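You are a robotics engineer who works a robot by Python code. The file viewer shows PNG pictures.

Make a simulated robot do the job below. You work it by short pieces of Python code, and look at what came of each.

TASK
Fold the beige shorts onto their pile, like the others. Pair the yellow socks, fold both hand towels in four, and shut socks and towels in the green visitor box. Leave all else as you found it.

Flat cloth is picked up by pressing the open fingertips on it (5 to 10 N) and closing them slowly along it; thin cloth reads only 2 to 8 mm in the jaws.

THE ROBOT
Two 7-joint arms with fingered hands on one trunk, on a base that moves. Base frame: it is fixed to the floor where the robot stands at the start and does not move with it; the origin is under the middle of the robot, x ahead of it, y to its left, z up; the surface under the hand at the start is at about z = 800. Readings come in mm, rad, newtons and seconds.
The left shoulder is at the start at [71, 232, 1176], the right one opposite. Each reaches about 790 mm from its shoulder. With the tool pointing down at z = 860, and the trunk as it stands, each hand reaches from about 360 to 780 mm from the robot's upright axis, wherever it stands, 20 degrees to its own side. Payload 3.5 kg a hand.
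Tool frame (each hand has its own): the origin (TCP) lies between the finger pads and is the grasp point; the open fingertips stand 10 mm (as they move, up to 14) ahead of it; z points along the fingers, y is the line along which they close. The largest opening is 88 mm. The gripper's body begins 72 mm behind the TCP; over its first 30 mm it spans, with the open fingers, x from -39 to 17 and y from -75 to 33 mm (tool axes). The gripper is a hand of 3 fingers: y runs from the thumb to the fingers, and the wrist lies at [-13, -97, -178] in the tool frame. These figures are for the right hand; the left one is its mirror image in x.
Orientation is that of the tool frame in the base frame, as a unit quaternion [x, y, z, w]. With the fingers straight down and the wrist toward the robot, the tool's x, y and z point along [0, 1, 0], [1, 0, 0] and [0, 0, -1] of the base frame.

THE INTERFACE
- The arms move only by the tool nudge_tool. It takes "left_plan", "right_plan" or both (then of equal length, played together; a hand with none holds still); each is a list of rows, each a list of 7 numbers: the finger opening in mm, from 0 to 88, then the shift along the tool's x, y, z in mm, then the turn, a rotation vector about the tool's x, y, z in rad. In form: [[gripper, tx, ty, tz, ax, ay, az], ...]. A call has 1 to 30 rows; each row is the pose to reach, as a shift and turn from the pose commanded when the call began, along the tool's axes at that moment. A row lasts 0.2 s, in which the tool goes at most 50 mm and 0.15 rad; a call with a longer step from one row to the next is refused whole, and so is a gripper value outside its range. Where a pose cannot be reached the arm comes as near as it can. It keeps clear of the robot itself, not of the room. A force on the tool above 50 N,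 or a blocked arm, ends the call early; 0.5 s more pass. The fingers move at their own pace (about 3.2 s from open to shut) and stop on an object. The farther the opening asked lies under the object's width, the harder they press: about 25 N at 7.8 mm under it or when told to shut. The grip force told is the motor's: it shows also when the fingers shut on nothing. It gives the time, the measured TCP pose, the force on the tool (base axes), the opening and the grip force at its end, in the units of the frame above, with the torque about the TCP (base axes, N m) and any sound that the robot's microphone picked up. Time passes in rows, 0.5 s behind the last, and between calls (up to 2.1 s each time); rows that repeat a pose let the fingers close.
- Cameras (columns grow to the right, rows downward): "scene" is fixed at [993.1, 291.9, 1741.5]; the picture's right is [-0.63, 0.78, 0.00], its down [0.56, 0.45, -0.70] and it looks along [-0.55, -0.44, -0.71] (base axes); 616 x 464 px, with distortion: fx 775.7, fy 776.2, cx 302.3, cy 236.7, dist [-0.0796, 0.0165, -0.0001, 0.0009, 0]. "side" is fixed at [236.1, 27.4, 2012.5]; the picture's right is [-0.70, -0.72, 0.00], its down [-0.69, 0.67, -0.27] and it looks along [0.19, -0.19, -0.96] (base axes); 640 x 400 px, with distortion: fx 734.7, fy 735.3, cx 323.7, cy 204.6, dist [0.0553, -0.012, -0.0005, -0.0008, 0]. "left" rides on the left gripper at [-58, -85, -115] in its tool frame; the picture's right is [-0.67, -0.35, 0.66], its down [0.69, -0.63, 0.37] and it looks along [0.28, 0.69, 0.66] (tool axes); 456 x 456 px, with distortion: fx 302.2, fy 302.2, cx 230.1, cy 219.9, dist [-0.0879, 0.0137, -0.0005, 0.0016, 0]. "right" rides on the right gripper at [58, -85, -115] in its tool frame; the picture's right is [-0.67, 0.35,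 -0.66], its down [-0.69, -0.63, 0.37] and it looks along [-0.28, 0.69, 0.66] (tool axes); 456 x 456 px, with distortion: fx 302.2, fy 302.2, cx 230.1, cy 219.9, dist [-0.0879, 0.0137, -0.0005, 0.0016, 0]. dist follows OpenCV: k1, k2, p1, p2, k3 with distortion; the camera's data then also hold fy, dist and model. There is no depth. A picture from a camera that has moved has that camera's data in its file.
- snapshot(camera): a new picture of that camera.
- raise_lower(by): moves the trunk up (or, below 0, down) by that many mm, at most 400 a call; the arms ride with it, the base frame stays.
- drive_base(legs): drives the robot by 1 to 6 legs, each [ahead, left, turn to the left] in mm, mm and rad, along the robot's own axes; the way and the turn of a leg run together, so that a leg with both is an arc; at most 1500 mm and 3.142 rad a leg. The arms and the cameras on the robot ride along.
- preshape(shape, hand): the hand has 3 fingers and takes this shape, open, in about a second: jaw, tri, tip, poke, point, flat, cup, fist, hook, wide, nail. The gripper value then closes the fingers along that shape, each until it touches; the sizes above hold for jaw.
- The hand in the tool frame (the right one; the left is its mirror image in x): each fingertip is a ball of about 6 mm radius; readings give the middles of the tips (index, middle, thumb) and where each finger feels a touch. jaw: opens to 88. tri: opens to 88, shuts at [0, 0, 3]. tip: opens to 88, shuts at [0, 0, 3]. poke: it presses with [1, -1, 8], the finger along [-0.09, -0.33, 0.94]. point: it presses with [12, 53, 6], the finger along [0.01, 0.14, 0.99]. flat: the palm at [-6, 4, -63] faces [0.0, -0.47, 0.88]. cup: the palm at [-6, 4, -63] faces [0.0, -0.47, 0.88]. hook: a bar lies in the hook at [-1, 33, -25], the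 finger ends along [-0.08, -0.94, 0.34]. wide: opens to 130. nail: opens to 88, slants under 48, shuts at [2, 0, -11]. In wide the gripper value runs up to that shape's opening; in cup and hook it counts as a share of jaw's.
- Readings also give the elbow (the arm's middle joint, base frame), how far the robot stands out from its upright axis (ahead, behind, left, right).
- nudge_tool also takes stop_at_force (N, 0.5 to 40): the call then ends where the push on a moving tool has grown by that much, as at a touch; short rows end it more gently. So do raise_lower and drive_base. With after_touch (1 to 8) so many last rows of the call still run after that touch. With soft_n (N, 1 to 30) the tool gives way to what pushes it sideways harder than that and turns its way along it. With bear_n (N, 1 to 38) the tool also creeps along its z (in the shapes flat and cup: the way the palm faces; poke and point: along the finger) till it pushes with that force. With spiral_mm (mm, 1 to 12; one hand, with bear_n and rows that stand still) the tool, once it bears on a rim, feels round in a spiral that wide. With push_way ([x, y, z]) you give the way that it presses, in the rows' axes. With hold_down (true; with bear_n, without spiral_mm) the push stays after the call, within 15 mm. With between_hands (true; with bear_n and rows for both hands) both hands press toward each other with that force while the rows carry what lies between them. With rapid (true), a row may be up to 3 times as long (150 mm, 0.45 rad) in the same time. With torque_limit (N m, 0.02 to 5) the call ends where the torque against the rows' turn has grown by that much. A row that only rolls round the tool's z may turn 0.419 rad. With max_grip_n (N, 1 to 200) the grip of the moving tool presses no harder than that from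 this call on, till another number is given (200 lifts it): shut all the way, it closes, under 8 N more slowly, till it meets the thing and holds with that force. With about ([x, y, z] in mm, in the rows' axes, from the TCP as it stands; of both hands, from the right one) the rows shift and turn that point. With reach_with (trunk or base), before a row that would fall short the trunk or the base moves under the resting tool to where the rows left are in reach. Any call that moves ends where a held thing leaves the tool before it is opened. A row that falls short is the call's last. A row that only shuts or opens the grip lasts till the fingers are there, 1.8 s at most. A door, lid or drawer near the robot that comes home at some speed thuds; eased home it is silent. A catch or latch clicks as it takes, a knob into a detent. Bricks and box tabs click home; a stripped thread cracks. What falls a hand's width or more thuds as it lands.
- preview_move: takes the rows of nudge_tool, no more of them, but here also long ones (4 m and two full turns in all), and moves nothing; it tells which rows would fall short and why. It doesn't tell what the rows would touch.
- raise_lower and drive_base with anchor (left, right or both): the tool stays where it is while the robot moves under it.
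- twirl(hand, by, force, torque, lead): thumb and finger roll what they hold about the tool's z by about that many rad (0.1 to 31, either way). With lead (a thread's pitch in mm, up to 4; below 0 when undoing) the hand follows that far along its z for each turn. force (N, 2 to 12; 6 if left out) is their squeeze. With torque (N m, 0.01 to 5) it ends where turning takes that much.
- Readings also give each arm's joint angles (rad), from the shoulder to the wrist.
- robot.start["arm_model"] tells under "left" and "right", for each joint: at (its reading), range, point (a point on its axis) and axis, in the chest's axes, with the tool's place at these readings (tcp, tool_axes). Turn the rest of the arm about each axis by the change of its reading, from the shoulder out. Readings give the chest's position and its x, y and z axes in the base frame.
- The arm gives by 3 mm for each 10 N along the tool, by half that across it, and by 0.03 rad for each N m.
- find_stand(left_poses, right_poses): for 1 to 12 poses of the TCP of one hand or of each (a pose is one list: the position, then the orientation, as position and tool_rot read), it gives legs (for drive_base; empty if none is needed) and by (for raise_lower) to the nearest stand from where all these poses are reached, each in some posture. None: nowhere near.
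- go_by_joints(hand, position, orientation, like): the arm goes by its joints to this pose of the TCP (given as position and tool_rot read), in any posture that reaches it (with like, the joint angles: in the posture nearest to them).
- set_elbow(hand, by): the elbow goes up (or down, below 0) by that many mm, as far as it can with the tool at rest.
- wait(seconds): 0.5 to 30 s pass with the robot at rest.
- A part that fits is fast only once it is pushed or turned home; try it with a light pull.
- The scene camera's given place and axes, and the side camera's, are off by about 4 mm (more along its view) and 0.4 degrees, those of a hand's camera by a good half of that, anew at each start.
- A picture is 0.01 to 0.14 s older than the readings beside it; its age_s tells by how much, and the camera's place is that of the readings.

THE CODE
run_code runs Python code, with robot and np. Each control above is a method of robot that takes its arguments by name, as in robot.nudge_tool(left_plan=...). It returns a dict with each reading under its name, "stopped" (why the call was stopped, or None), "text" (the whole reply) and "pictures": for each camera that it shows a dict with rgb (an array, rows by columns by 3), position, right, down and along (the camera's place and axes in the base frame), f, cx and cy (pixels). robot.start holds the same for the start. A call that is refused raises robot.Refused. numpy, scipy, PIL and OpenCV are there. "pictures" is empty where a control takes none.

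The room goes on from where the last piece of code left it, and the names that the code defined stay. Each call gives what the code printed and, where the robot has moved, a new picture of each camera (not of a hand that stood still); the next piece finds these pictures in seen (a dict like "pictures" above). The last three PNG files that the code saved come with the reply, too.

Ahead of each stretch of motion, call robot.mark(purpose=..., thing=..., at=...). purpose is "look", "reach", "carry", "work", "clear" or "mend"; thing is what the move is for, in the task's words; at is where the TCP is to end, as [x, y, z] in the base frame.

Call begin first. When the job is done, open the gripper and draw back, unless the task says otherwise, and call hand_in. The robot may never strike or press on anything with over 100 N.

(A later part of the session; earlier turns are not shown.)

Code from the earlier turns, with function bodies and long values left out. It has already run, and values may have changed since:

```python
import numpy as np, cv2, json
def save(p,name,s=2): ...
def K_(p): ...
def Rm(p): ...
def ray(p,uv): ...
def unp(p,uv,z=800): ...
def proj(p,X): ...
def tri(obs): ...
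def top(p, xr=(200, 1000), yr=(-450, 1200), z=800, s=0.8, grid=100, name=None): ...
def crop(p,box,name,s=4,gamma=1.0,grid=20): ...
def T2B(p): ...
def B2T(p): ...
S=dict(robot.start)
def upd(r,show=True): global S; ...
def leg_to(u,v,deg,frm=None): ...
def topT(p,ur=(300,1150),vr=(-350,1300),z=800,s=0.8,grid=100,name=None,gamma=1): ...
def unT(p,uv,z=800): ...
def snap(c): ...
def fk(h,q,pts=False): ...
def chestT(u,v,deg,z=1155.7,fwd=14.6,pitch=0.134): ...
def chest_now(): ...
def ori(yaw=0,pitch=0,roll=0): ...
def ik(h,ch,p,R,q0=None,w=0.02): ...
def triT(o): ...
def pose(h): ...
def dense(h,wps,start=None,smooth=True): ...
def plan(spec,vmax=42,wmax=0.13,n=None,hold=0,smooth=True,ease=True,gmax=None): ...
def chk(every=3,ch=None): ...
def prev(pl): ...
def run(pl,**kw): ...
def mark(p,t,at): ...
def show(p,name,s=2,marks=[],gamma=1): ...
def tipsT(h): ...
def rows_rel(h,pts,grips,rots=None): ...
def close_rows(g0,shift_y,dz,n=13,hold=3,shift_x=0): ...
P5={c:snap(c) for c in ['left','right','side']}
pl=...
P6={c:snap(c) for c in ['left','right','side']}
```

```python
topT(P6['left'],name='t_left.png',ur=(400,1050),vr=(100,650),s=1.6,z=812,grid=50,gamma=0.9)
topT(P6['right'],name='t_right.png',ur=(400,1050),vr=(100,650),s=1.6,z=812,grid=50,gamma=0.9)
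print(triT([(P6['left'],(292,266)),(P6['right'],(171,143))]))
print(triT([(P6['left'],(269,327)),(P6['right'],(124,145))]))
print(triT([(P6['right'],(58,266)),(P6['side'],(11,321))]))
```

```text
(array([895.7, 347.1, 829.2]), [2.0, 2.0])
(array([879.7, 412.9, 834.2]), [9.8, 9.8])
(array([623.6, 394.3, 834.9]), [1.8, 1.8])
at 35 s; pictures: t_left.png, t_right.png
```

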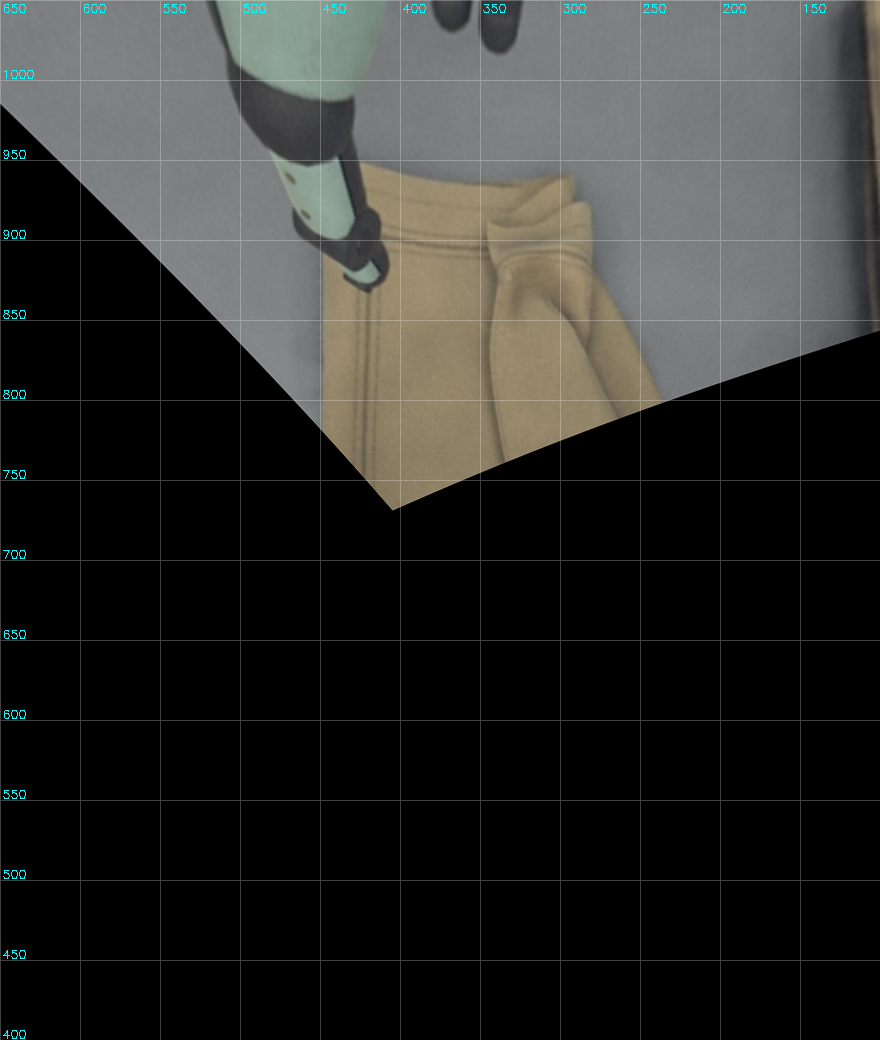

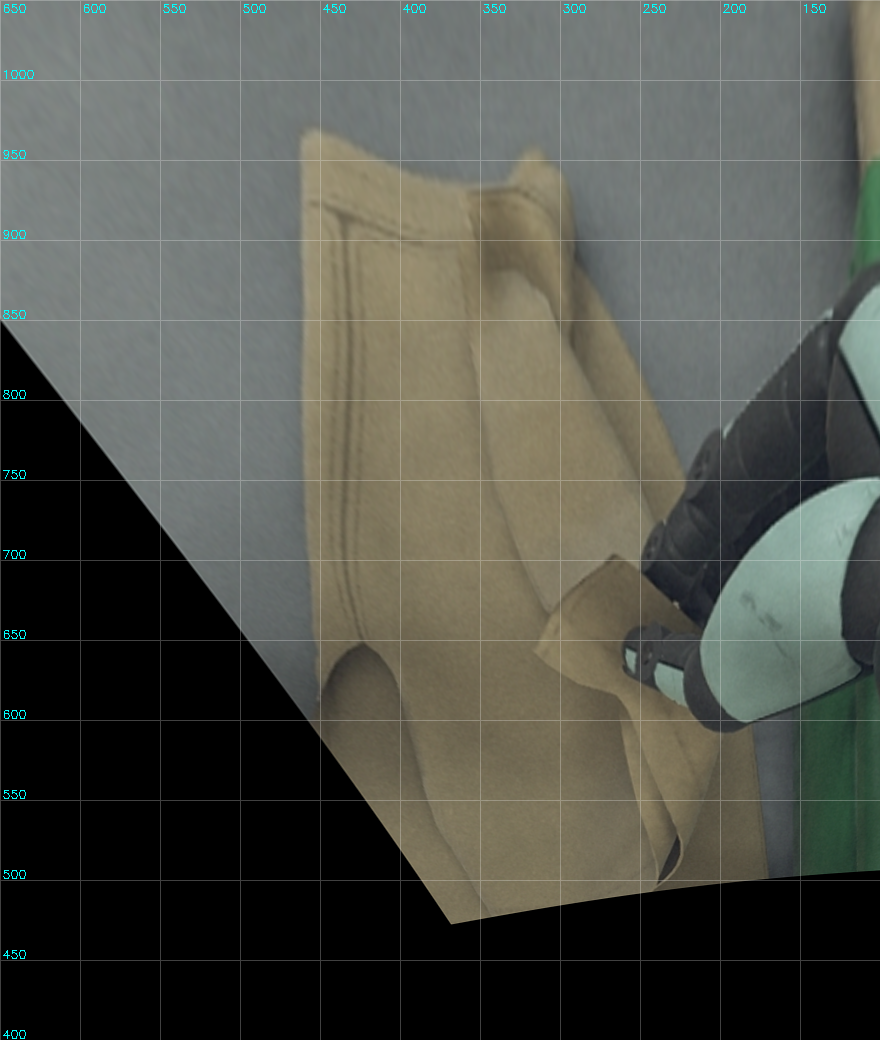

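```python
pl=plan({'left':[([860,410,920],ori(-60,15,0),46),([882,385,852],ori(-88,33,0),36)]})
prev(pl); chk(4)
ch=chest_now()
for h,p,o in [('left',[882,333,832],ori(-88,33,0)),('left',[905,500,985],ori(-90,0,0)),('left',[915,311,828],ori(-90,-20,-15)),('left',[915,311,828],ori(-90,-20,15)),
              ('right',[541,480,1090],ori(-15,0,95)),('right',[541,330,1040],ori(-15,0,95)),('right',[541,250,902],ori(-15,0,45))]:
    q,e,er,P=ik(h,ch,p,o); print(h,p,round(e,1),q.round(2),'el',P[3].round(),'wr',P[5].round())
```

```text
rows 12 every row is in reach
left fingertips at the last pose, as now bent (base frame): [[925.0, 197.0, 870.0], [939.0, 194.0, 870.0], [938.0, 259.0, 829.0]]
left 0 [832. 365. 959.] err 0.0 [ 1.99  1.31 -1.6   1.59  1.68 -1.33  1.45] el [ 670.  697. 1148.] wr [ 748.  421. 1136.]
left 4 [853. 407. 933.] err 0.0 [ 1.77  1.56 -1.52  1.7   1.6  -0.75  0.75] el [ 660.  774. 1124.] wr [ 783.  517. 1088.]
left 8 [873. 403. 886.] err 0.0 [ 1.16  1.45 -0.96  1.43  2.47 -0.56 -0.67] el [ 666.  784. 1042.] wr [ 848.  565. 1005.]
left 11 [882. 385. 852.] err 0.0 [ 1.03  1.2  -0.7   1.11  2.75 -0.9  -1.08] el [669. 747. 977.] wr [888. 563. 948.]
left [882, 333, 832] 0.0 [ 1.68  1.13 -2.    0.98  0.41  0.86  0.92] el [ 685.  665. 1061.] wr [888. 511. 928.]
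left [905, 500, 985] 0.0 [ 1.57  1.39 -0.97  0.92  2.58 -1.71 -0.4 ] el [ 676.  737. 1094.] wr [ 918.  597. 1163.]
left [915, 311, 828] 43.4 [ 1.72  0.66 -1.53  0.2   2.64 -1.52 -0.43] el [ 647.  528. 1038.] wr [ 897.  387. 1024.]
left [915, 311, 828] 5.2 [ 1.74  0.59 -1.5   0.2   2.28 -1.31 -0.67] el [ 634.  507. 1039.] wr [ 873.  348. 1025.]
right [541, 480, 1090] 0.0 [ 1.93  0.7  -1.42  2.16 -0.19 -0.62 -2.46] el [ 258.   91. 1108.] wr [ 402.  335. 1062.]
right [541, 330, 1040] 0.0 [ 1.09  0.67 -0.63  2.01 -1.75  0.49 -1.97] el [162.  81. 893.] wr [ 402.  185. 1012.]
right [541, 250, 902] 0.0 [ 1.37  0.94 -0.99  1.91 -1.94  0.83 -2.34] el [147.  38. 992.] wr [ 413.  145. 1019.]
at 35 s; pictures: scene, side
```

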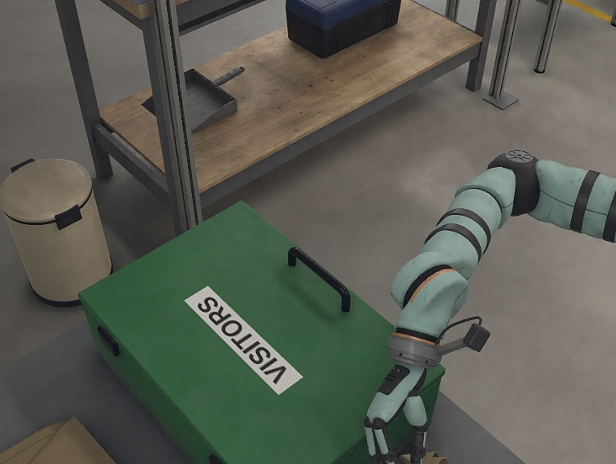

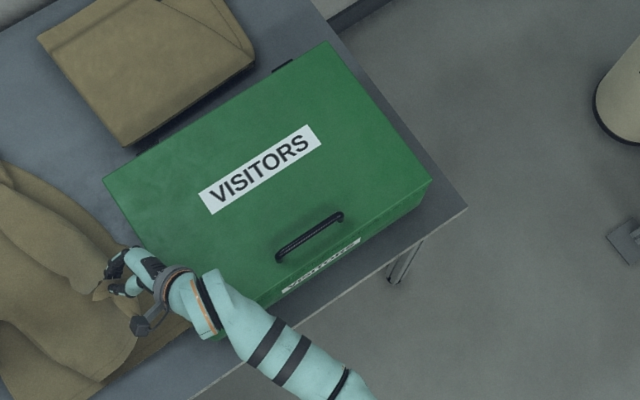

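```python
mark('mend','beige shorts',[882,385,852])
r=run(pl); print(S['left_joint angles'])
P7={c:snap(c) for c in ['left','right','side']}
show(P7['right'],'h_right.png',2,gamma=0.8); show(P7['left'],'h_left.png',2,gamma=0.8)
print(tipsT('left').round())
```

```text
t 37.7 stopped None
  left T [881.2 386.8 851.1] F [-0.1 -0.1 -0.8] w 35.9 g 0.0 elb [665. 751. 973.]
  right T [552.9 219.  937.5] F [-1.   1.9 -0.7] w 5.2 g 25.1 elb [ 149.   36. 1016.]
  base T [135.9 576.7] -41.5 trunk [-133.0, 322.0] chest [ 182.  540. 1048.] pitch -0.2726
   ["left joints allow a turn about the tool's z of: [0.698, -0.524]"]
[0.991, 1.192, -0.641, 1.126, 2.705, -0.911, -1.049]
[[877. 366. 861.]
 [891. 366. 862.]
 [881. 406. 836.]]
at 38 s; pictures: scene, left, side, h_right.png, h_left.png
```

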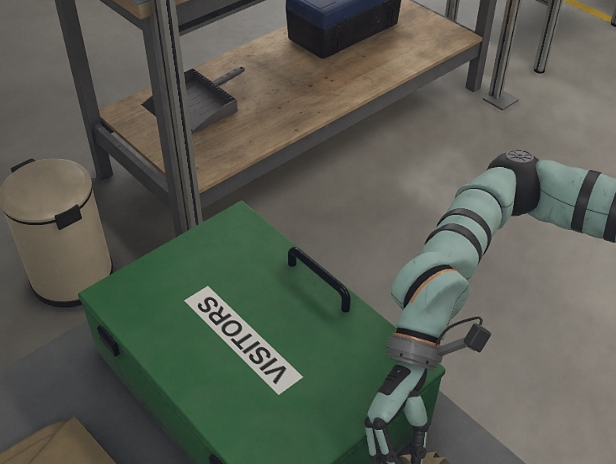

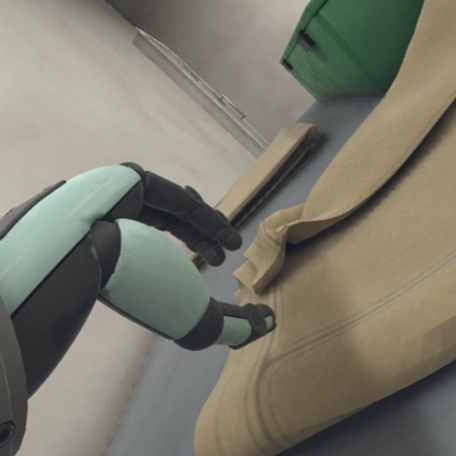

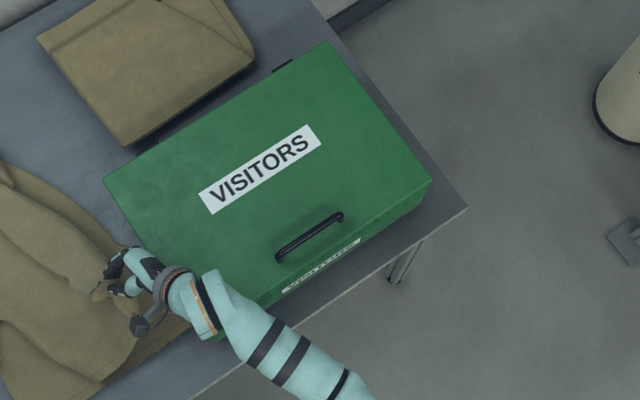

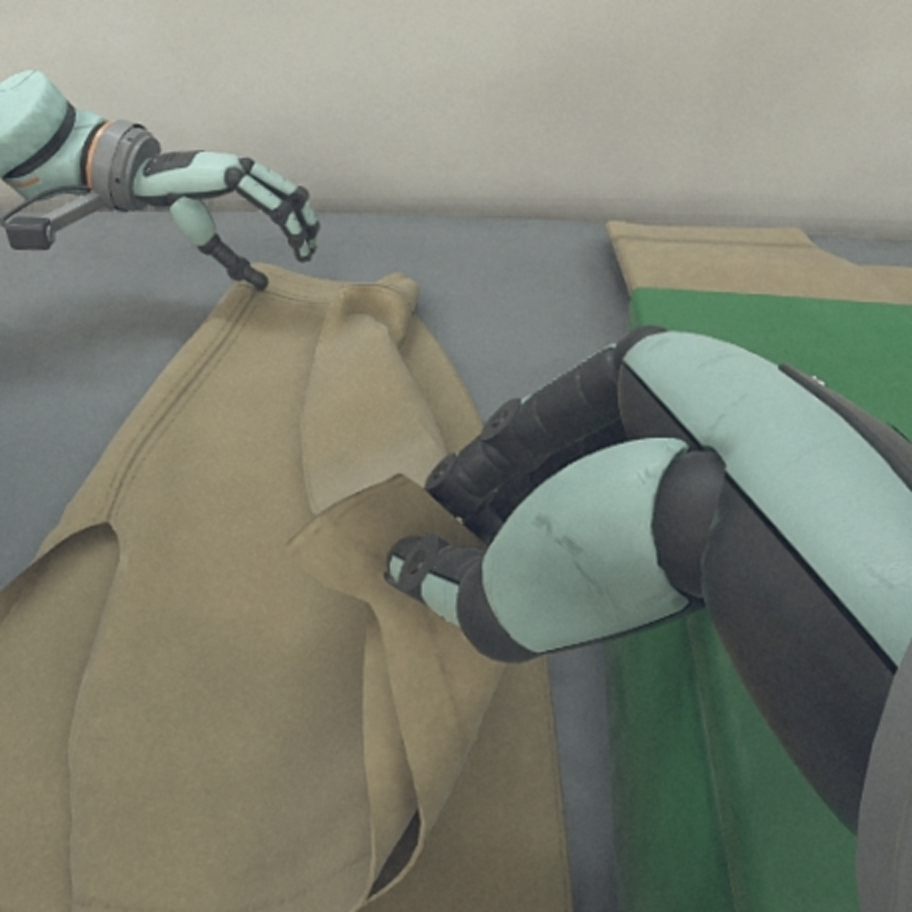

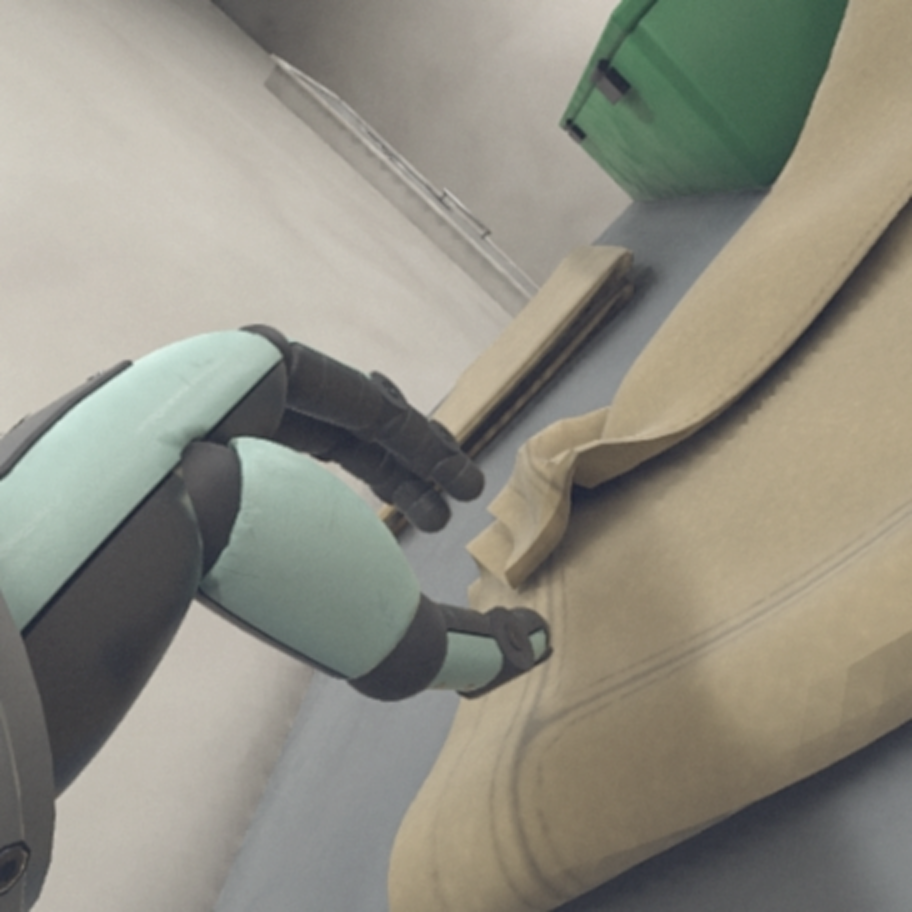

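```python
crop(P7['left'],(220,180,380,330),'c1.png',6,0.9)
crop(P6['left'],(260,190,400,330),'c2.png',6,0.9)
print('corner',triT([(P7['left'],(256,294)),(P6['left'],(292,266)),(P6['right'],(171,143))]))
for a,b in [((289,226),(316,271)),((289,226),(320,274)),((310,220),(335,285)),((340,217),(355,298)),((282,262),(305,271))]:
    print(triT([(P7['left'],a),(P6['left'],b)]))
print('top layer at seam/waist',triT([(P7['left'],(264,362)),(P6['right'],(124,145))]))
```

```text
corner (array([901.7, 348.6, 823.4]), [1.4, 3.3, 2.9])
(array([860. , 339.6, 840.4]), [4.3, 4.3])
(array([858.1, 340.3, 839.6]), [2.3, 2.3])
(array([845.4, 342.9, 833.9]), [1.5, 1.5])
(array([830.8, 345. , 823. ]), [0.8, 0.8])
(array([878.9, 343.7, 826.8]), [3.7, 3.7])
top layer at seam/waist (array([884.8, 425.4, 830.2]), [2.5, 2.5])
at 38 s; pictures: c1.png, c2.png
```

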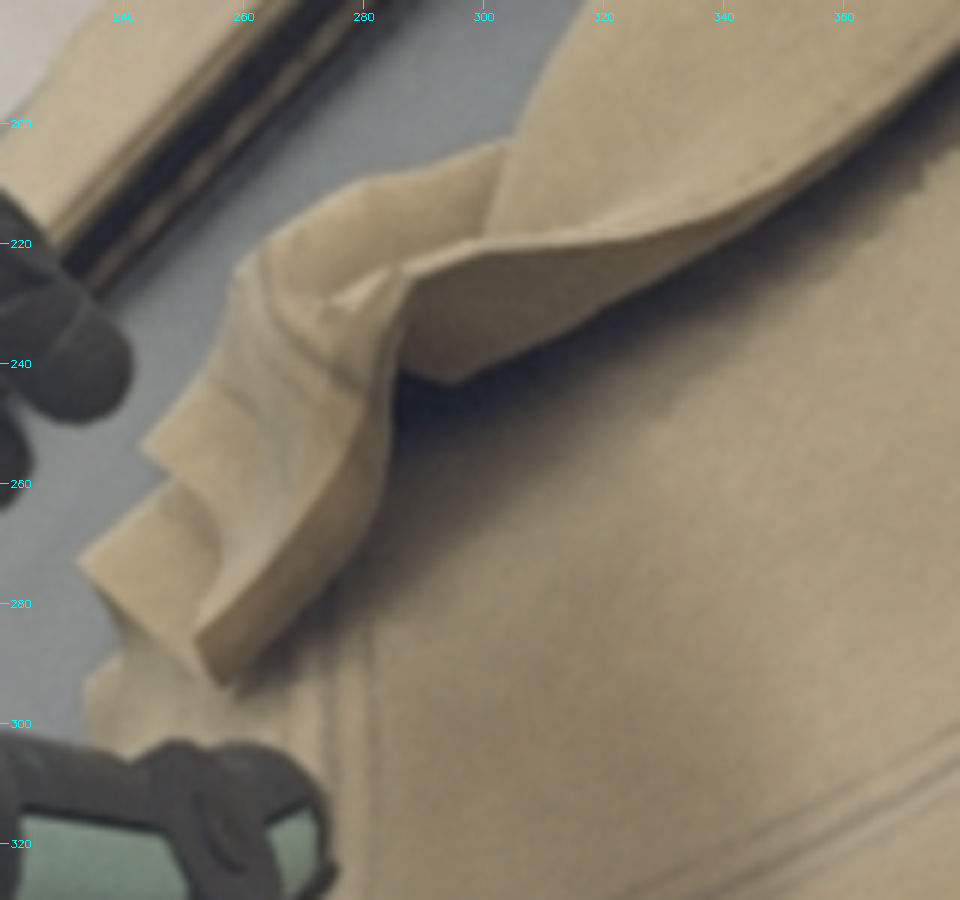

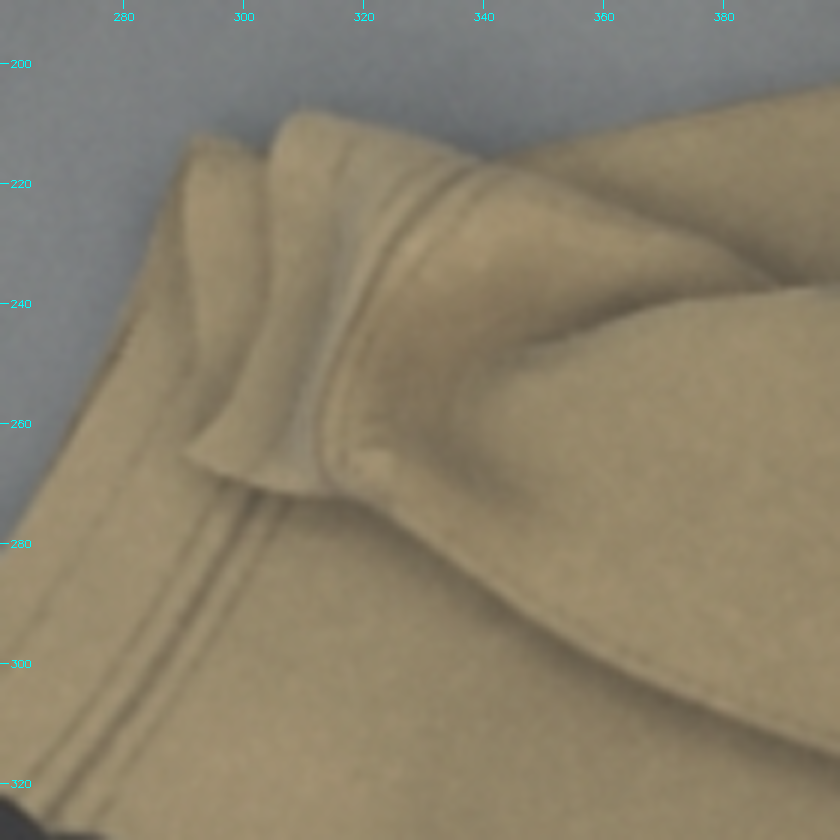

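```python
o=ori(-88,33,0)
pl=plan({'left':[([864,348,842],o,36),([862,314,839],o,36),([862,326,833],o,0)]},vmax=18,gmax=5.5,hold=2,smooth=False)
prev(pl)
mark('mend','beige shorts',[862,326,833])
r=run(pl); print(S['left_joint angles'],S['left_fingertips'])
P8={c:snap(c) for c in ['left','right']}
show(P8['right'],'h_right.png',2,gamma=0.8); show(P8['left'],'h_left.png',2,gamma=0.8)
```

```text
rows 15 every row is in reach
left fingertips at the last pose, as now bent (base frame): [[897.0, 152.0, 844.0], [911.0, 149.0, 844.0], [907.0, 192.0, 818.0]]
t 42.5 stopped None
  left T [862.2 323.8 833.3] F [ 0.6  0.1 -1. ] w 0.0 g 25.3 elb [662. 708. 941.]
  right T [553.1 218.5 937.4] F [-0.1  2.   1.7] w 5.2 g 24.7 elb [ 149.   36. 1016.]
  base T [135.9 576.7] -41.6 trunk [-133.0, 322.0] chest [ 182.  540. 1048.] pitch -0.2729
   ['left_mean force: [0.42, -0.12, -1.28]', 'right_mean force: [0.24, 2.0, 1.78]', "left joints allow a turn about the tool's z of: [0.524, -0.349]"]
[1.018, 1.007, -0.546, 1.107, 2.405, -0.86, -0.916] [[-6.0, 3.4, 3.8], [9.8, 1.5, 4.9], [-1.1, -6.5, 4.4]]
at 42 s; pictures: scene, left, side, h_right.png, h_left.png
```

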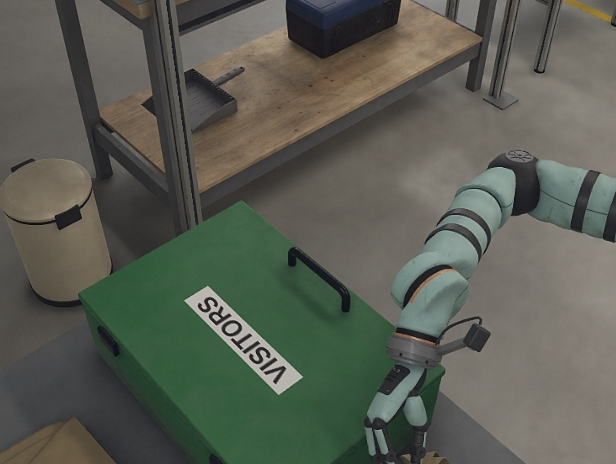

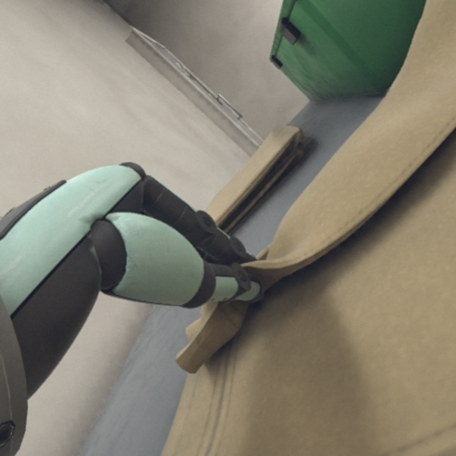

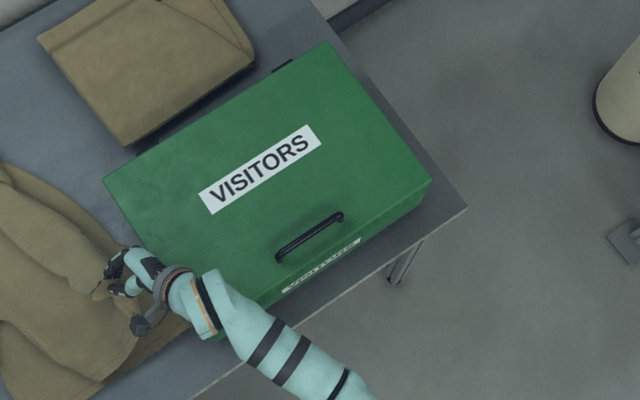

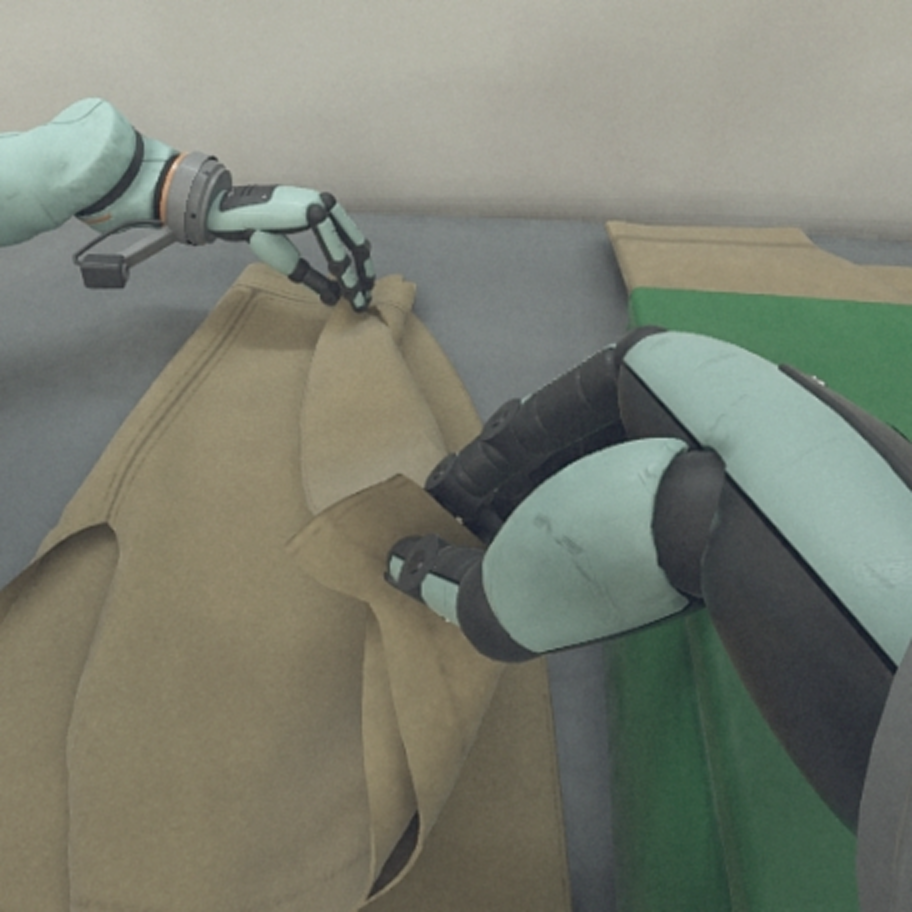

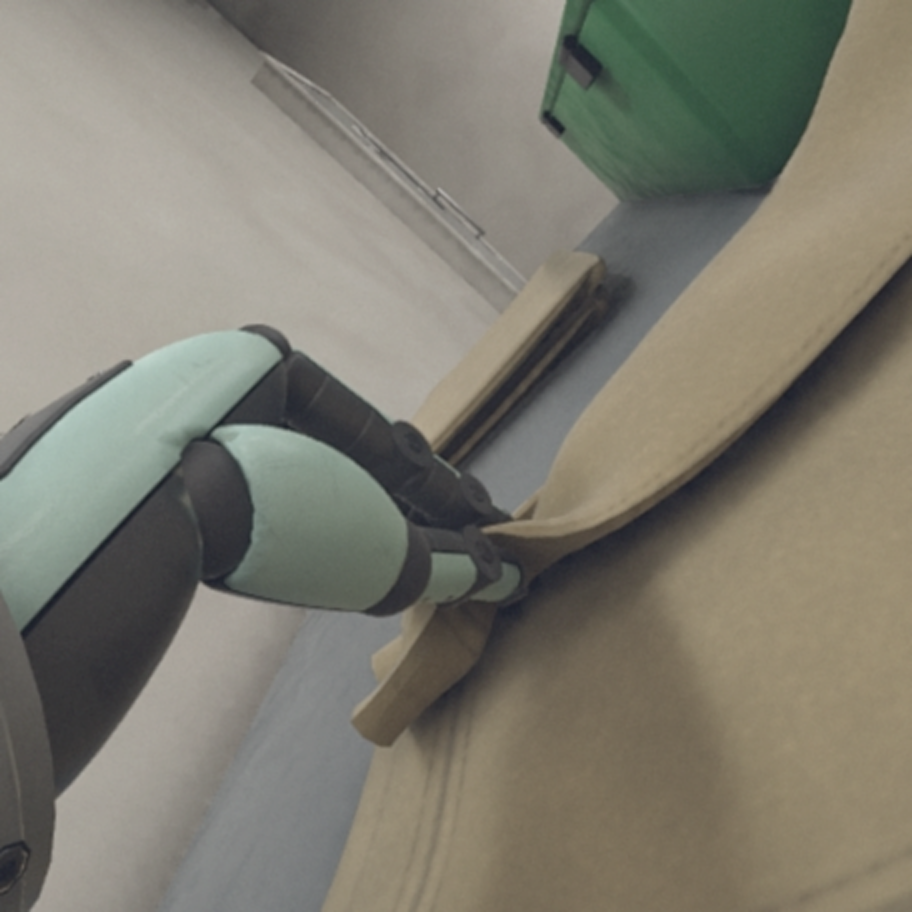

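```python
pl=plan({'left':[([872,385,930],ori(-85,15,0),0),([880,515,978],ori(-82,0,0),0)],
         'right':[([548,335,1040],ori(-14,0,68),0),([545,515,1088],ori(-14,0,85),0)]},vmax=32,wmax=0.1)
prev(pl); chk(4)
```

```text
rows 13 every row is in reach
left fingertips at the last pose, as now bent (base frame): [[948.0, 354.0, 976.0], [964.0, 354.0, 975.0], [954.0, 364.0, 976.0]]
right fingertips at the last pose, as now bent (base frame): [[635.0, 414.0, 1092.0], [632.0, 413.0, 1078.0], [621.0, 415.0, 1091.0]]
left 0 [863. 326. 839.] err 0.0 [ 1.04  1.01 -0.57  1.1   2.39 -0.87 -0.89] el [666. 706. 945.] wr [869. 503. 938.]
left 4 [870. 370. 917.] err 0.0 [ 1.25  1.25 -0.75  1.21  2.31 -1.05 -0.46] el [ 680.  731. 1024.] wr [ 872.  519. 1054.]
left 8 [876. 442. 961.] err 0.0 [ 1.36  1.41 -0.82  1.23  2.37 -1.33 -0.27] el [ 674.  758. 1069.] wr [ 876.  561. 1125.]
left 12 [880. 515. 978.] err 0.0 [ 1.38  1.54 -0.84  1.23  2.46 -1.52 -0.22] el [ 661.  789. 1091.] wr [ 879.  613. 1156.]
right 0 [553. 224. 944.] err 0.0 [ 1.44  0.96 -0.95  1.79 -1.73  0.89 -2.53] el [ 153.   36. 1014.] wr [ 426.  114. 1058.]
right 4 [ 549.  309. 1026.] err 0.0 [ 1.45  0.88 -0.83  1.95 -1.79  0.79 -2.11] el [ 173.   43. 1008.] wr [ 415.  173. 1094.]
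right 8 [ 546.  419. 1072.] err 0.0 [ 1.45  0.62 -0.78  2.09 -2.28  0.81 -1.54] el [234.  81. 978.] wr [ 410.  272. 1101.]
right 12 [ 545.  515. 1088.] err 0.0 [ 1.43  0.29 -0.81  2.1  -2.74  0.94 -1.26] el [292. 150. 940.] wr [ 408.  365. 1091.]
at 42 s; pictures: scene, side
```

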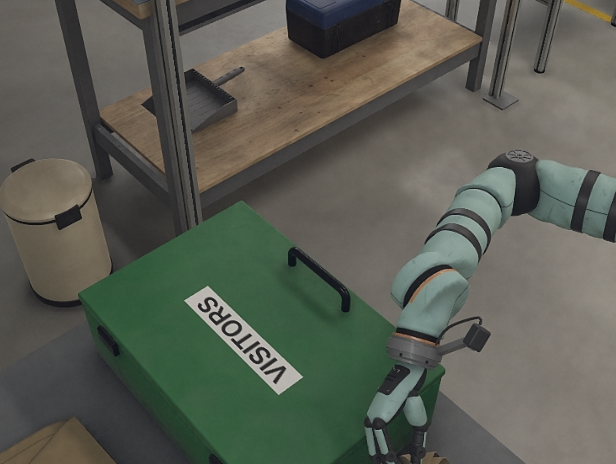

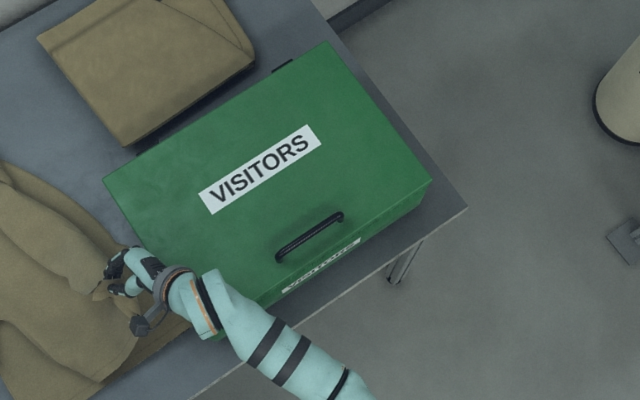

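```python
mark('mend','beige shorts',[880,515,978])
r=run(pl); print(S['left_joint angles'],S['right_joint angles'])
P9={c:snap(c) for c in ['left','right','side']}
show(P9['right'],'h_right.png',2,gamma=0.8); show(P9['left'],'h_left.png',2,gamma=0.8)
topT(P9['side'],name='t_side.png',ur=(300,1100),vr=(-350,600),s=1.2,z=804,gamma=0.8)
```

```text
t 46.1 stopped None
  left T [880.1 514.2 979.3] F [-1.4 -0.6 -0.9] w 0.0 g 25.1 elb [ 658.  789. 1094.]
  right T [ 544.7  513.9 1088.7] F [-1.1  0.7  0.6] w 5.0 g 24.9 elb [291. 145. 949.]
  base T [135.9 576.7] -41.6 trunk [-133.0, 322.0] chest [ 183.  541. 1048.] pitch -0.2727
   ["left joints allow a turn about the tool's z of: [0.698, -2.443]", "right joints allow a turn about the tool's z of: [4.014, -3.665]"]
[1.395, 1.546, -0.846, 1.239, 2.463, -1.531, -0.208] [1.456, 0.316, -0.827, 2.112, -2.745, 0.93, -1.218]
at 47 s; pictures: scene, right, left, side, h_right.png, h_left.png, t_side.png
```

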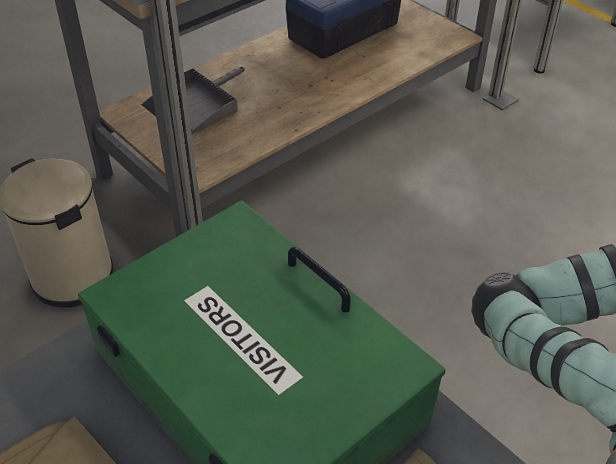

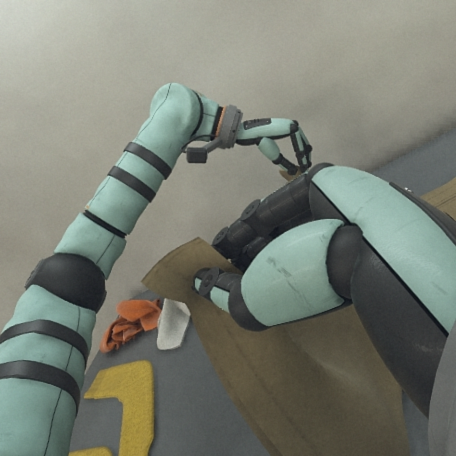

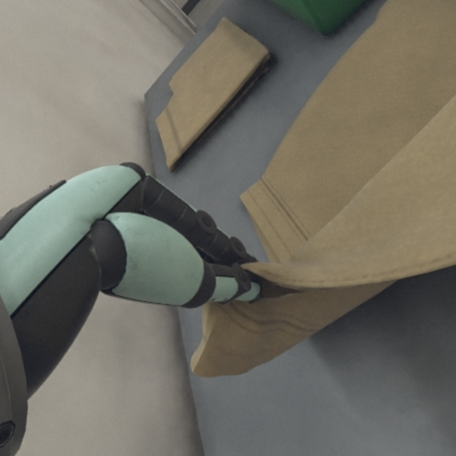

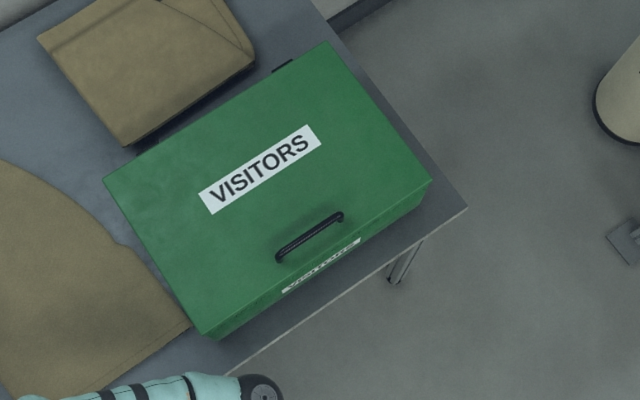

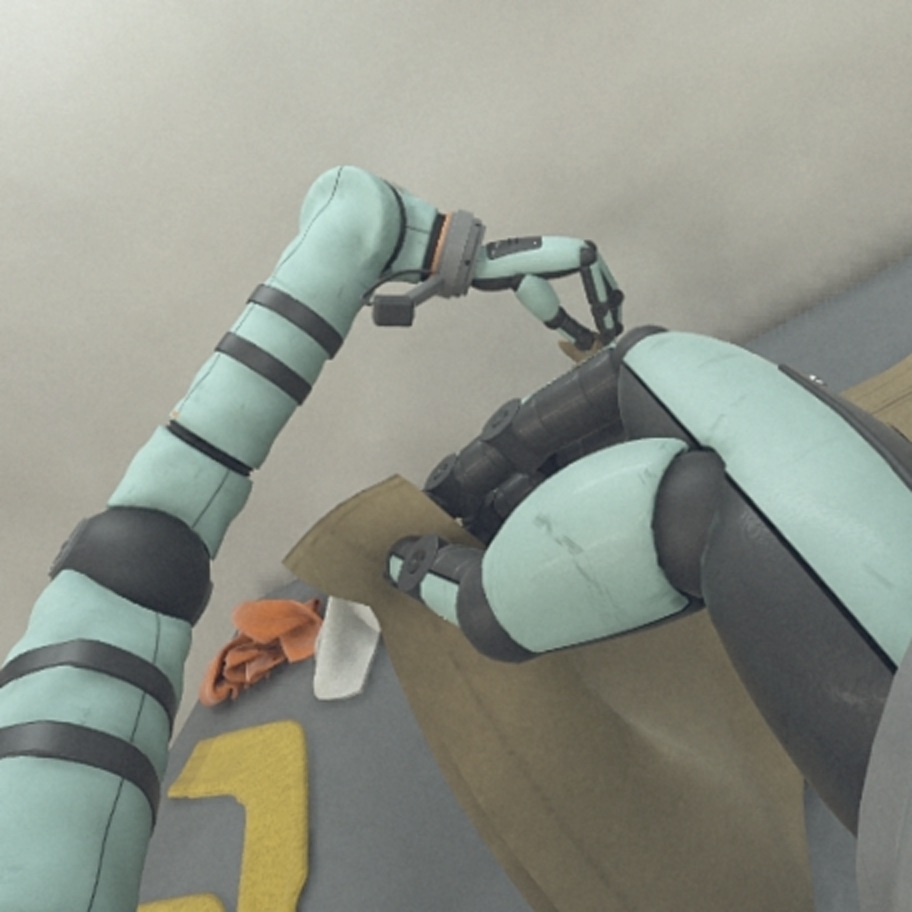

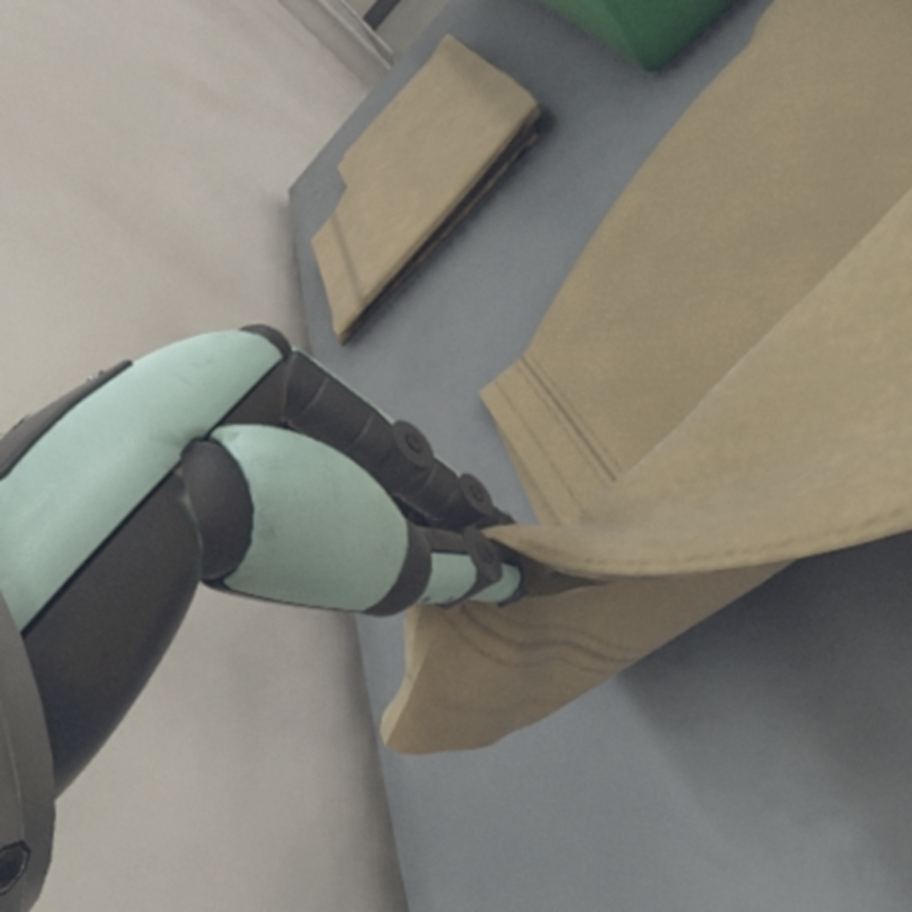

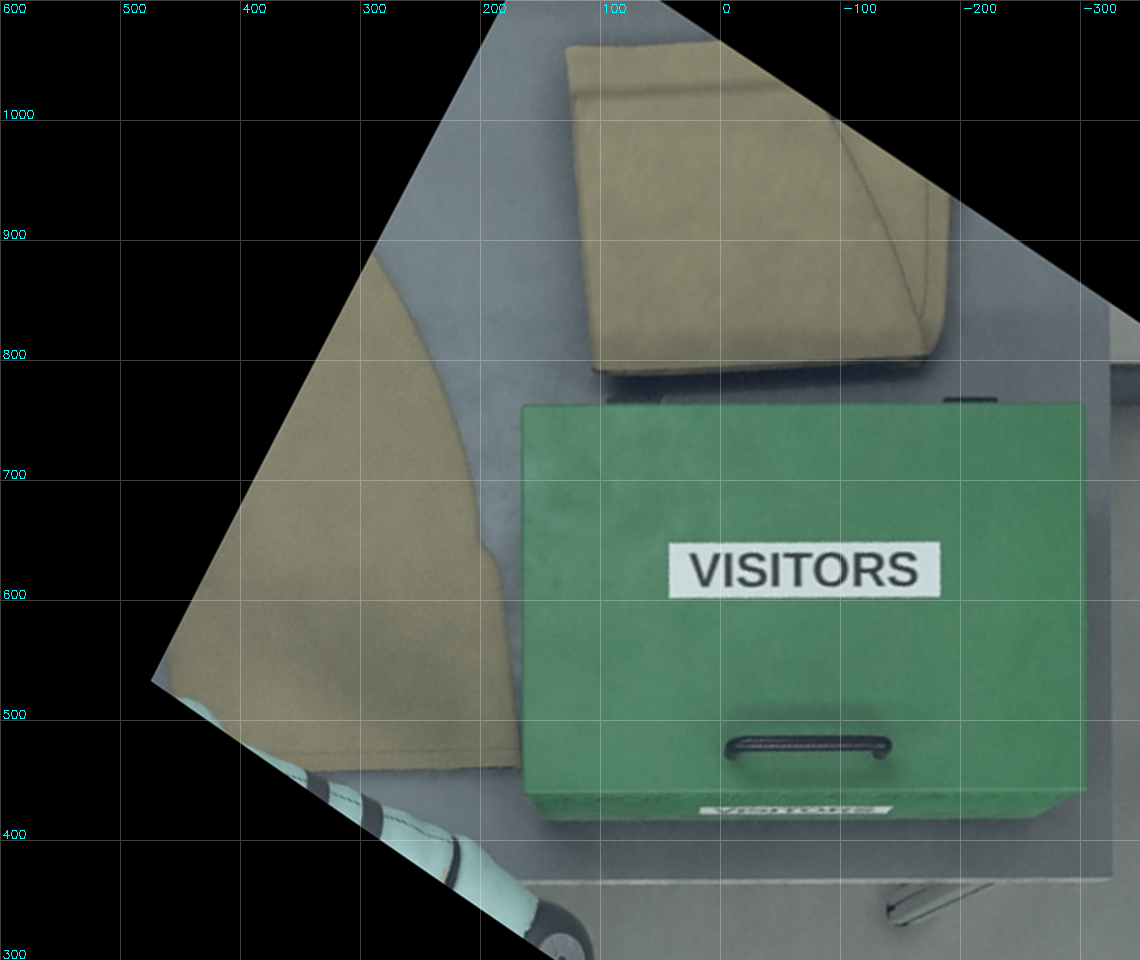

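```python
BOX=(np.array([416,-268,800.]),np.array([705,155,934.]))
HANDLE=(np.array([440,-125,930.]),np.array([458,5,970.]))
def dbox(p,b): return np.linalg.norm(np.maximum(0,np.maximum(b[0]-p,p-b[1])),axis=-1)
def body_pts(h,p,R,P):
    m=1 if h=='right' else -1
    L_=[([0,0,0],10),([-2,25,-25],14),([-4,25,-55],20),([-10,0,-85],28),([0,-35,-35],14),([-5,-45,-65],20),([-12,-35,-110],26),([-13,-65,-137],44),([-13,-97,-178],56),([58,-85,-115],24)]
    pts=[(np.asarray(p)+R@(np.array(a)*[m,1,1]),r,'hand%d'%i) for i,(a,r) in enumerate(L_)]
    for f in np.linspace(0,1,6): pts.append((P[3]*(1-f)+P[5]*f,52,'fore%.1f'%f))
    for f in np.linspace(0.2,1,5): pts.append((P[1]*(1-f)+P[3]*f,55,'upper%.1f'%f))
    return pts
OBS={'box':BOX,'handle':HANDLE,'table':(np.array([372,-330,770.]),np.array([1115,1335,800.])),'wall':(np.array([1112,-3000,0.]),np.array([1500,3000,3000.]))}
def clear(h,p,R,P,obs=None):
    out={}
    for n,b in (obs or OBS).items():
        d=[(dbox(c,b)-r,nm) for c,r,nm in body_pts(h,p,R,P) if not(n=='table' and nm in('hand0','hand1','hand4'))]
        out[n]=(int(min(d)[0]),min(d)[1])
    return {k:v for k,v in out.items() if v[0]<70}
def test(h,ch,seq,q=None):
    q=np.array(S[h+'_joint angles']) if q is None else q
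    for p,o in seq:
        q,e,er,P=ik(h,ch,p,o,q); print(h,p,'err',round(e,1),round(er,2),q.round(2),'el',P[3].round(),'wr',P[5].round(),clear(h,p,o,P))
    return q
c1=chest_now(); c2=(c1[0]+[0,-110,0],c1[1])
q=test('left',c1,[([880,500,950],ori(-82,-50,0))]); test('left',c2,[([880,390,950],ori(-82,-50,0)),([885,335,890],ori(-82,-50,0)),([890,308,832],ori(-82,-45,0))],q)
q=test('right',c1,[([545,480,1065],ori(-14,0,112))]); test('right',c2,[([545,370,1065],ori(-14,0,112)),([545,290,1010],ori(-14,0,85)),([545,250,930],ori(-14,0,58)),([545,235,895],ori(-10,0,35))],q)
```

```text
left [880, 500, 950] err 0.0 0.0 [ 1.83  0.93 -1.31  0.53  2.38 -2.39  0.15] el [ 670.  593. 1099.] wr [ 903.  428. 1139.] {}
left [880, 390, 950] err 0.0 0.0 [ 1.83  0.93 -1.31  0.53  2.38 -2.39  0.15] el [ 670.  483. 1099.] wr [ 903.  318. 1139.] {}
left [885, 335, 890] err 8.5 0.04 [ 1.81  0.68 -1.49  0.2   2.33 -2.11 -0.1 ] el [ 645.  415. 1068.] wr [ 893.  271. 1080.] {}
left [890, 308, 832] err 12.1 0.06 [ 1.73  0.64 -1.52  0.2   2.32 -1.87 -0.2 ] el [ 643.  412. 1041.] wr [ 889.  265. 1029.] {'table': (33, 'hand2')}
right [545, 480, 1065] err 0.0 0.0 [ 0.99  0.18 -0.78  2.06 -2.76  0.45 -1.17] el [229. 198. 823.] wr [412. 348. 987.] {'table': (60, 'fore0.4')}
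right [545, 370, 1065] err 0.0 0.0 [ 0.99  0.18 -0.78  2.06 -2.76  0.45 -1.17] el [229.  88. 823.] wr [412. 238. 987.] {'box': (17, 'fore0.8'), 'table': (60, 'fore0.4')}
right [545, 290, 1010] err 0.0 0.0 [ 1.32  0.72 -0.97  2.08 -2.32  0.39 -1.33] el [194. -42. 952.] wr [ 408.  140. 1013.] {'box': (22, 'hand8')}
right [545, 250, 930] err 0.0 0.0 [ 1.55  0.86 -1.23  2.05 -2.2   0.53 -1.64] el [ 190.  -61. 1022.] wr [ 413.  120. 1013.] {'box': (10, 'hand3'), 'handle': (64, 'fore0.8')}
right [545, 235, 895] err 0.0 0.0 [ 1.78  0.83 -1.41  2.01 -2.2   0.74 -1.86] el [ 218.  -48. 1077.] wr [ 430.  141. 1033.] {'box': (6, 'hand3')}
at 47 s; pictures: none, as the robot has not moved
```

```python
test('left',c1,[([878,490,958],ori(-82,-52,8))]);test('right',c1,[([545,485,1075],ori(-14,0,112))])
pl=plan({'left':[([878,490,958],ori(-82,-52,8),0)],'right':[([545,485,1075],ori(-14,0,112),0)]},wmax=0.12)
prev(pl)
mark('mend','beige shorts',[878,490,958])
r=run(pl); print(S['left_joint angles'],S['right_joint angles'])
P10={c:snap(c) for c in ['left','right','side']}
show(P10['right'],'h_right.png',2,gamma=0.8); show(P10['left'],'h_left.png',2,gamma=0.8)
```

```text
left [878, 490, 958] err 0.0 0.0 [ 1.84  0.99 -1.35  0.73  2.32 -2.33  0.16] el [ 673.  608. 1107.] wr [ 877.  409. 1144.] {}
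right [545, 485, 1075] err 0.0 0.0 [ 1.01  0.16 -0.77  2.07 -2.79  0.49 -1.16] el [236. 203. 826.] wr [412. 353. 997.] {'table': (62, 'fore0.4')}
rows 10 every row is in reach
left fingertips at the last pose, as now bent (base frame): [[943.0, 335.0, 953.0], [959.0, 334.0, 955.0], [948.0, 341.0, 961.0]]
right fingertips at the last pose, as now bent (base frame): [[629.0, 382.0, 1080.0], [629.0, 388.0, 1067.0], [616.0, 386.0, 1077.0]]
t 49.3 stopped None
  left T [879.2 489.8 958.8] F [-1.4  0.5 -0.2] w 0.0 g 24.8 elb [ 672.  611. 1105.]
  right T [ 544.9  485.5 1075.1] F [-1.5  1.5  0.7] w 4.7 g 25.1 elb [236. 202. 827.]
  base T [135.9 576.7] -41.6 trunk [-133.0, 322.0] chest [ 183.  541. 1048.] pitch -0.2729
   ["left joints allow a turn about the tool's z of: [0.175, -2.443]", "right joints allow a turn about the tool's z of: [6.283, -3.491]"]
[1.822, 1.002, -1.281, 0.752, 2.3, -2.375, 0.194] [1.018, 0.152, -0.78, 2.077, -2.819, 0.504, -1.134]
at 50 s; pictures: scene, right, left, side, h_right.png, h_left.png
```

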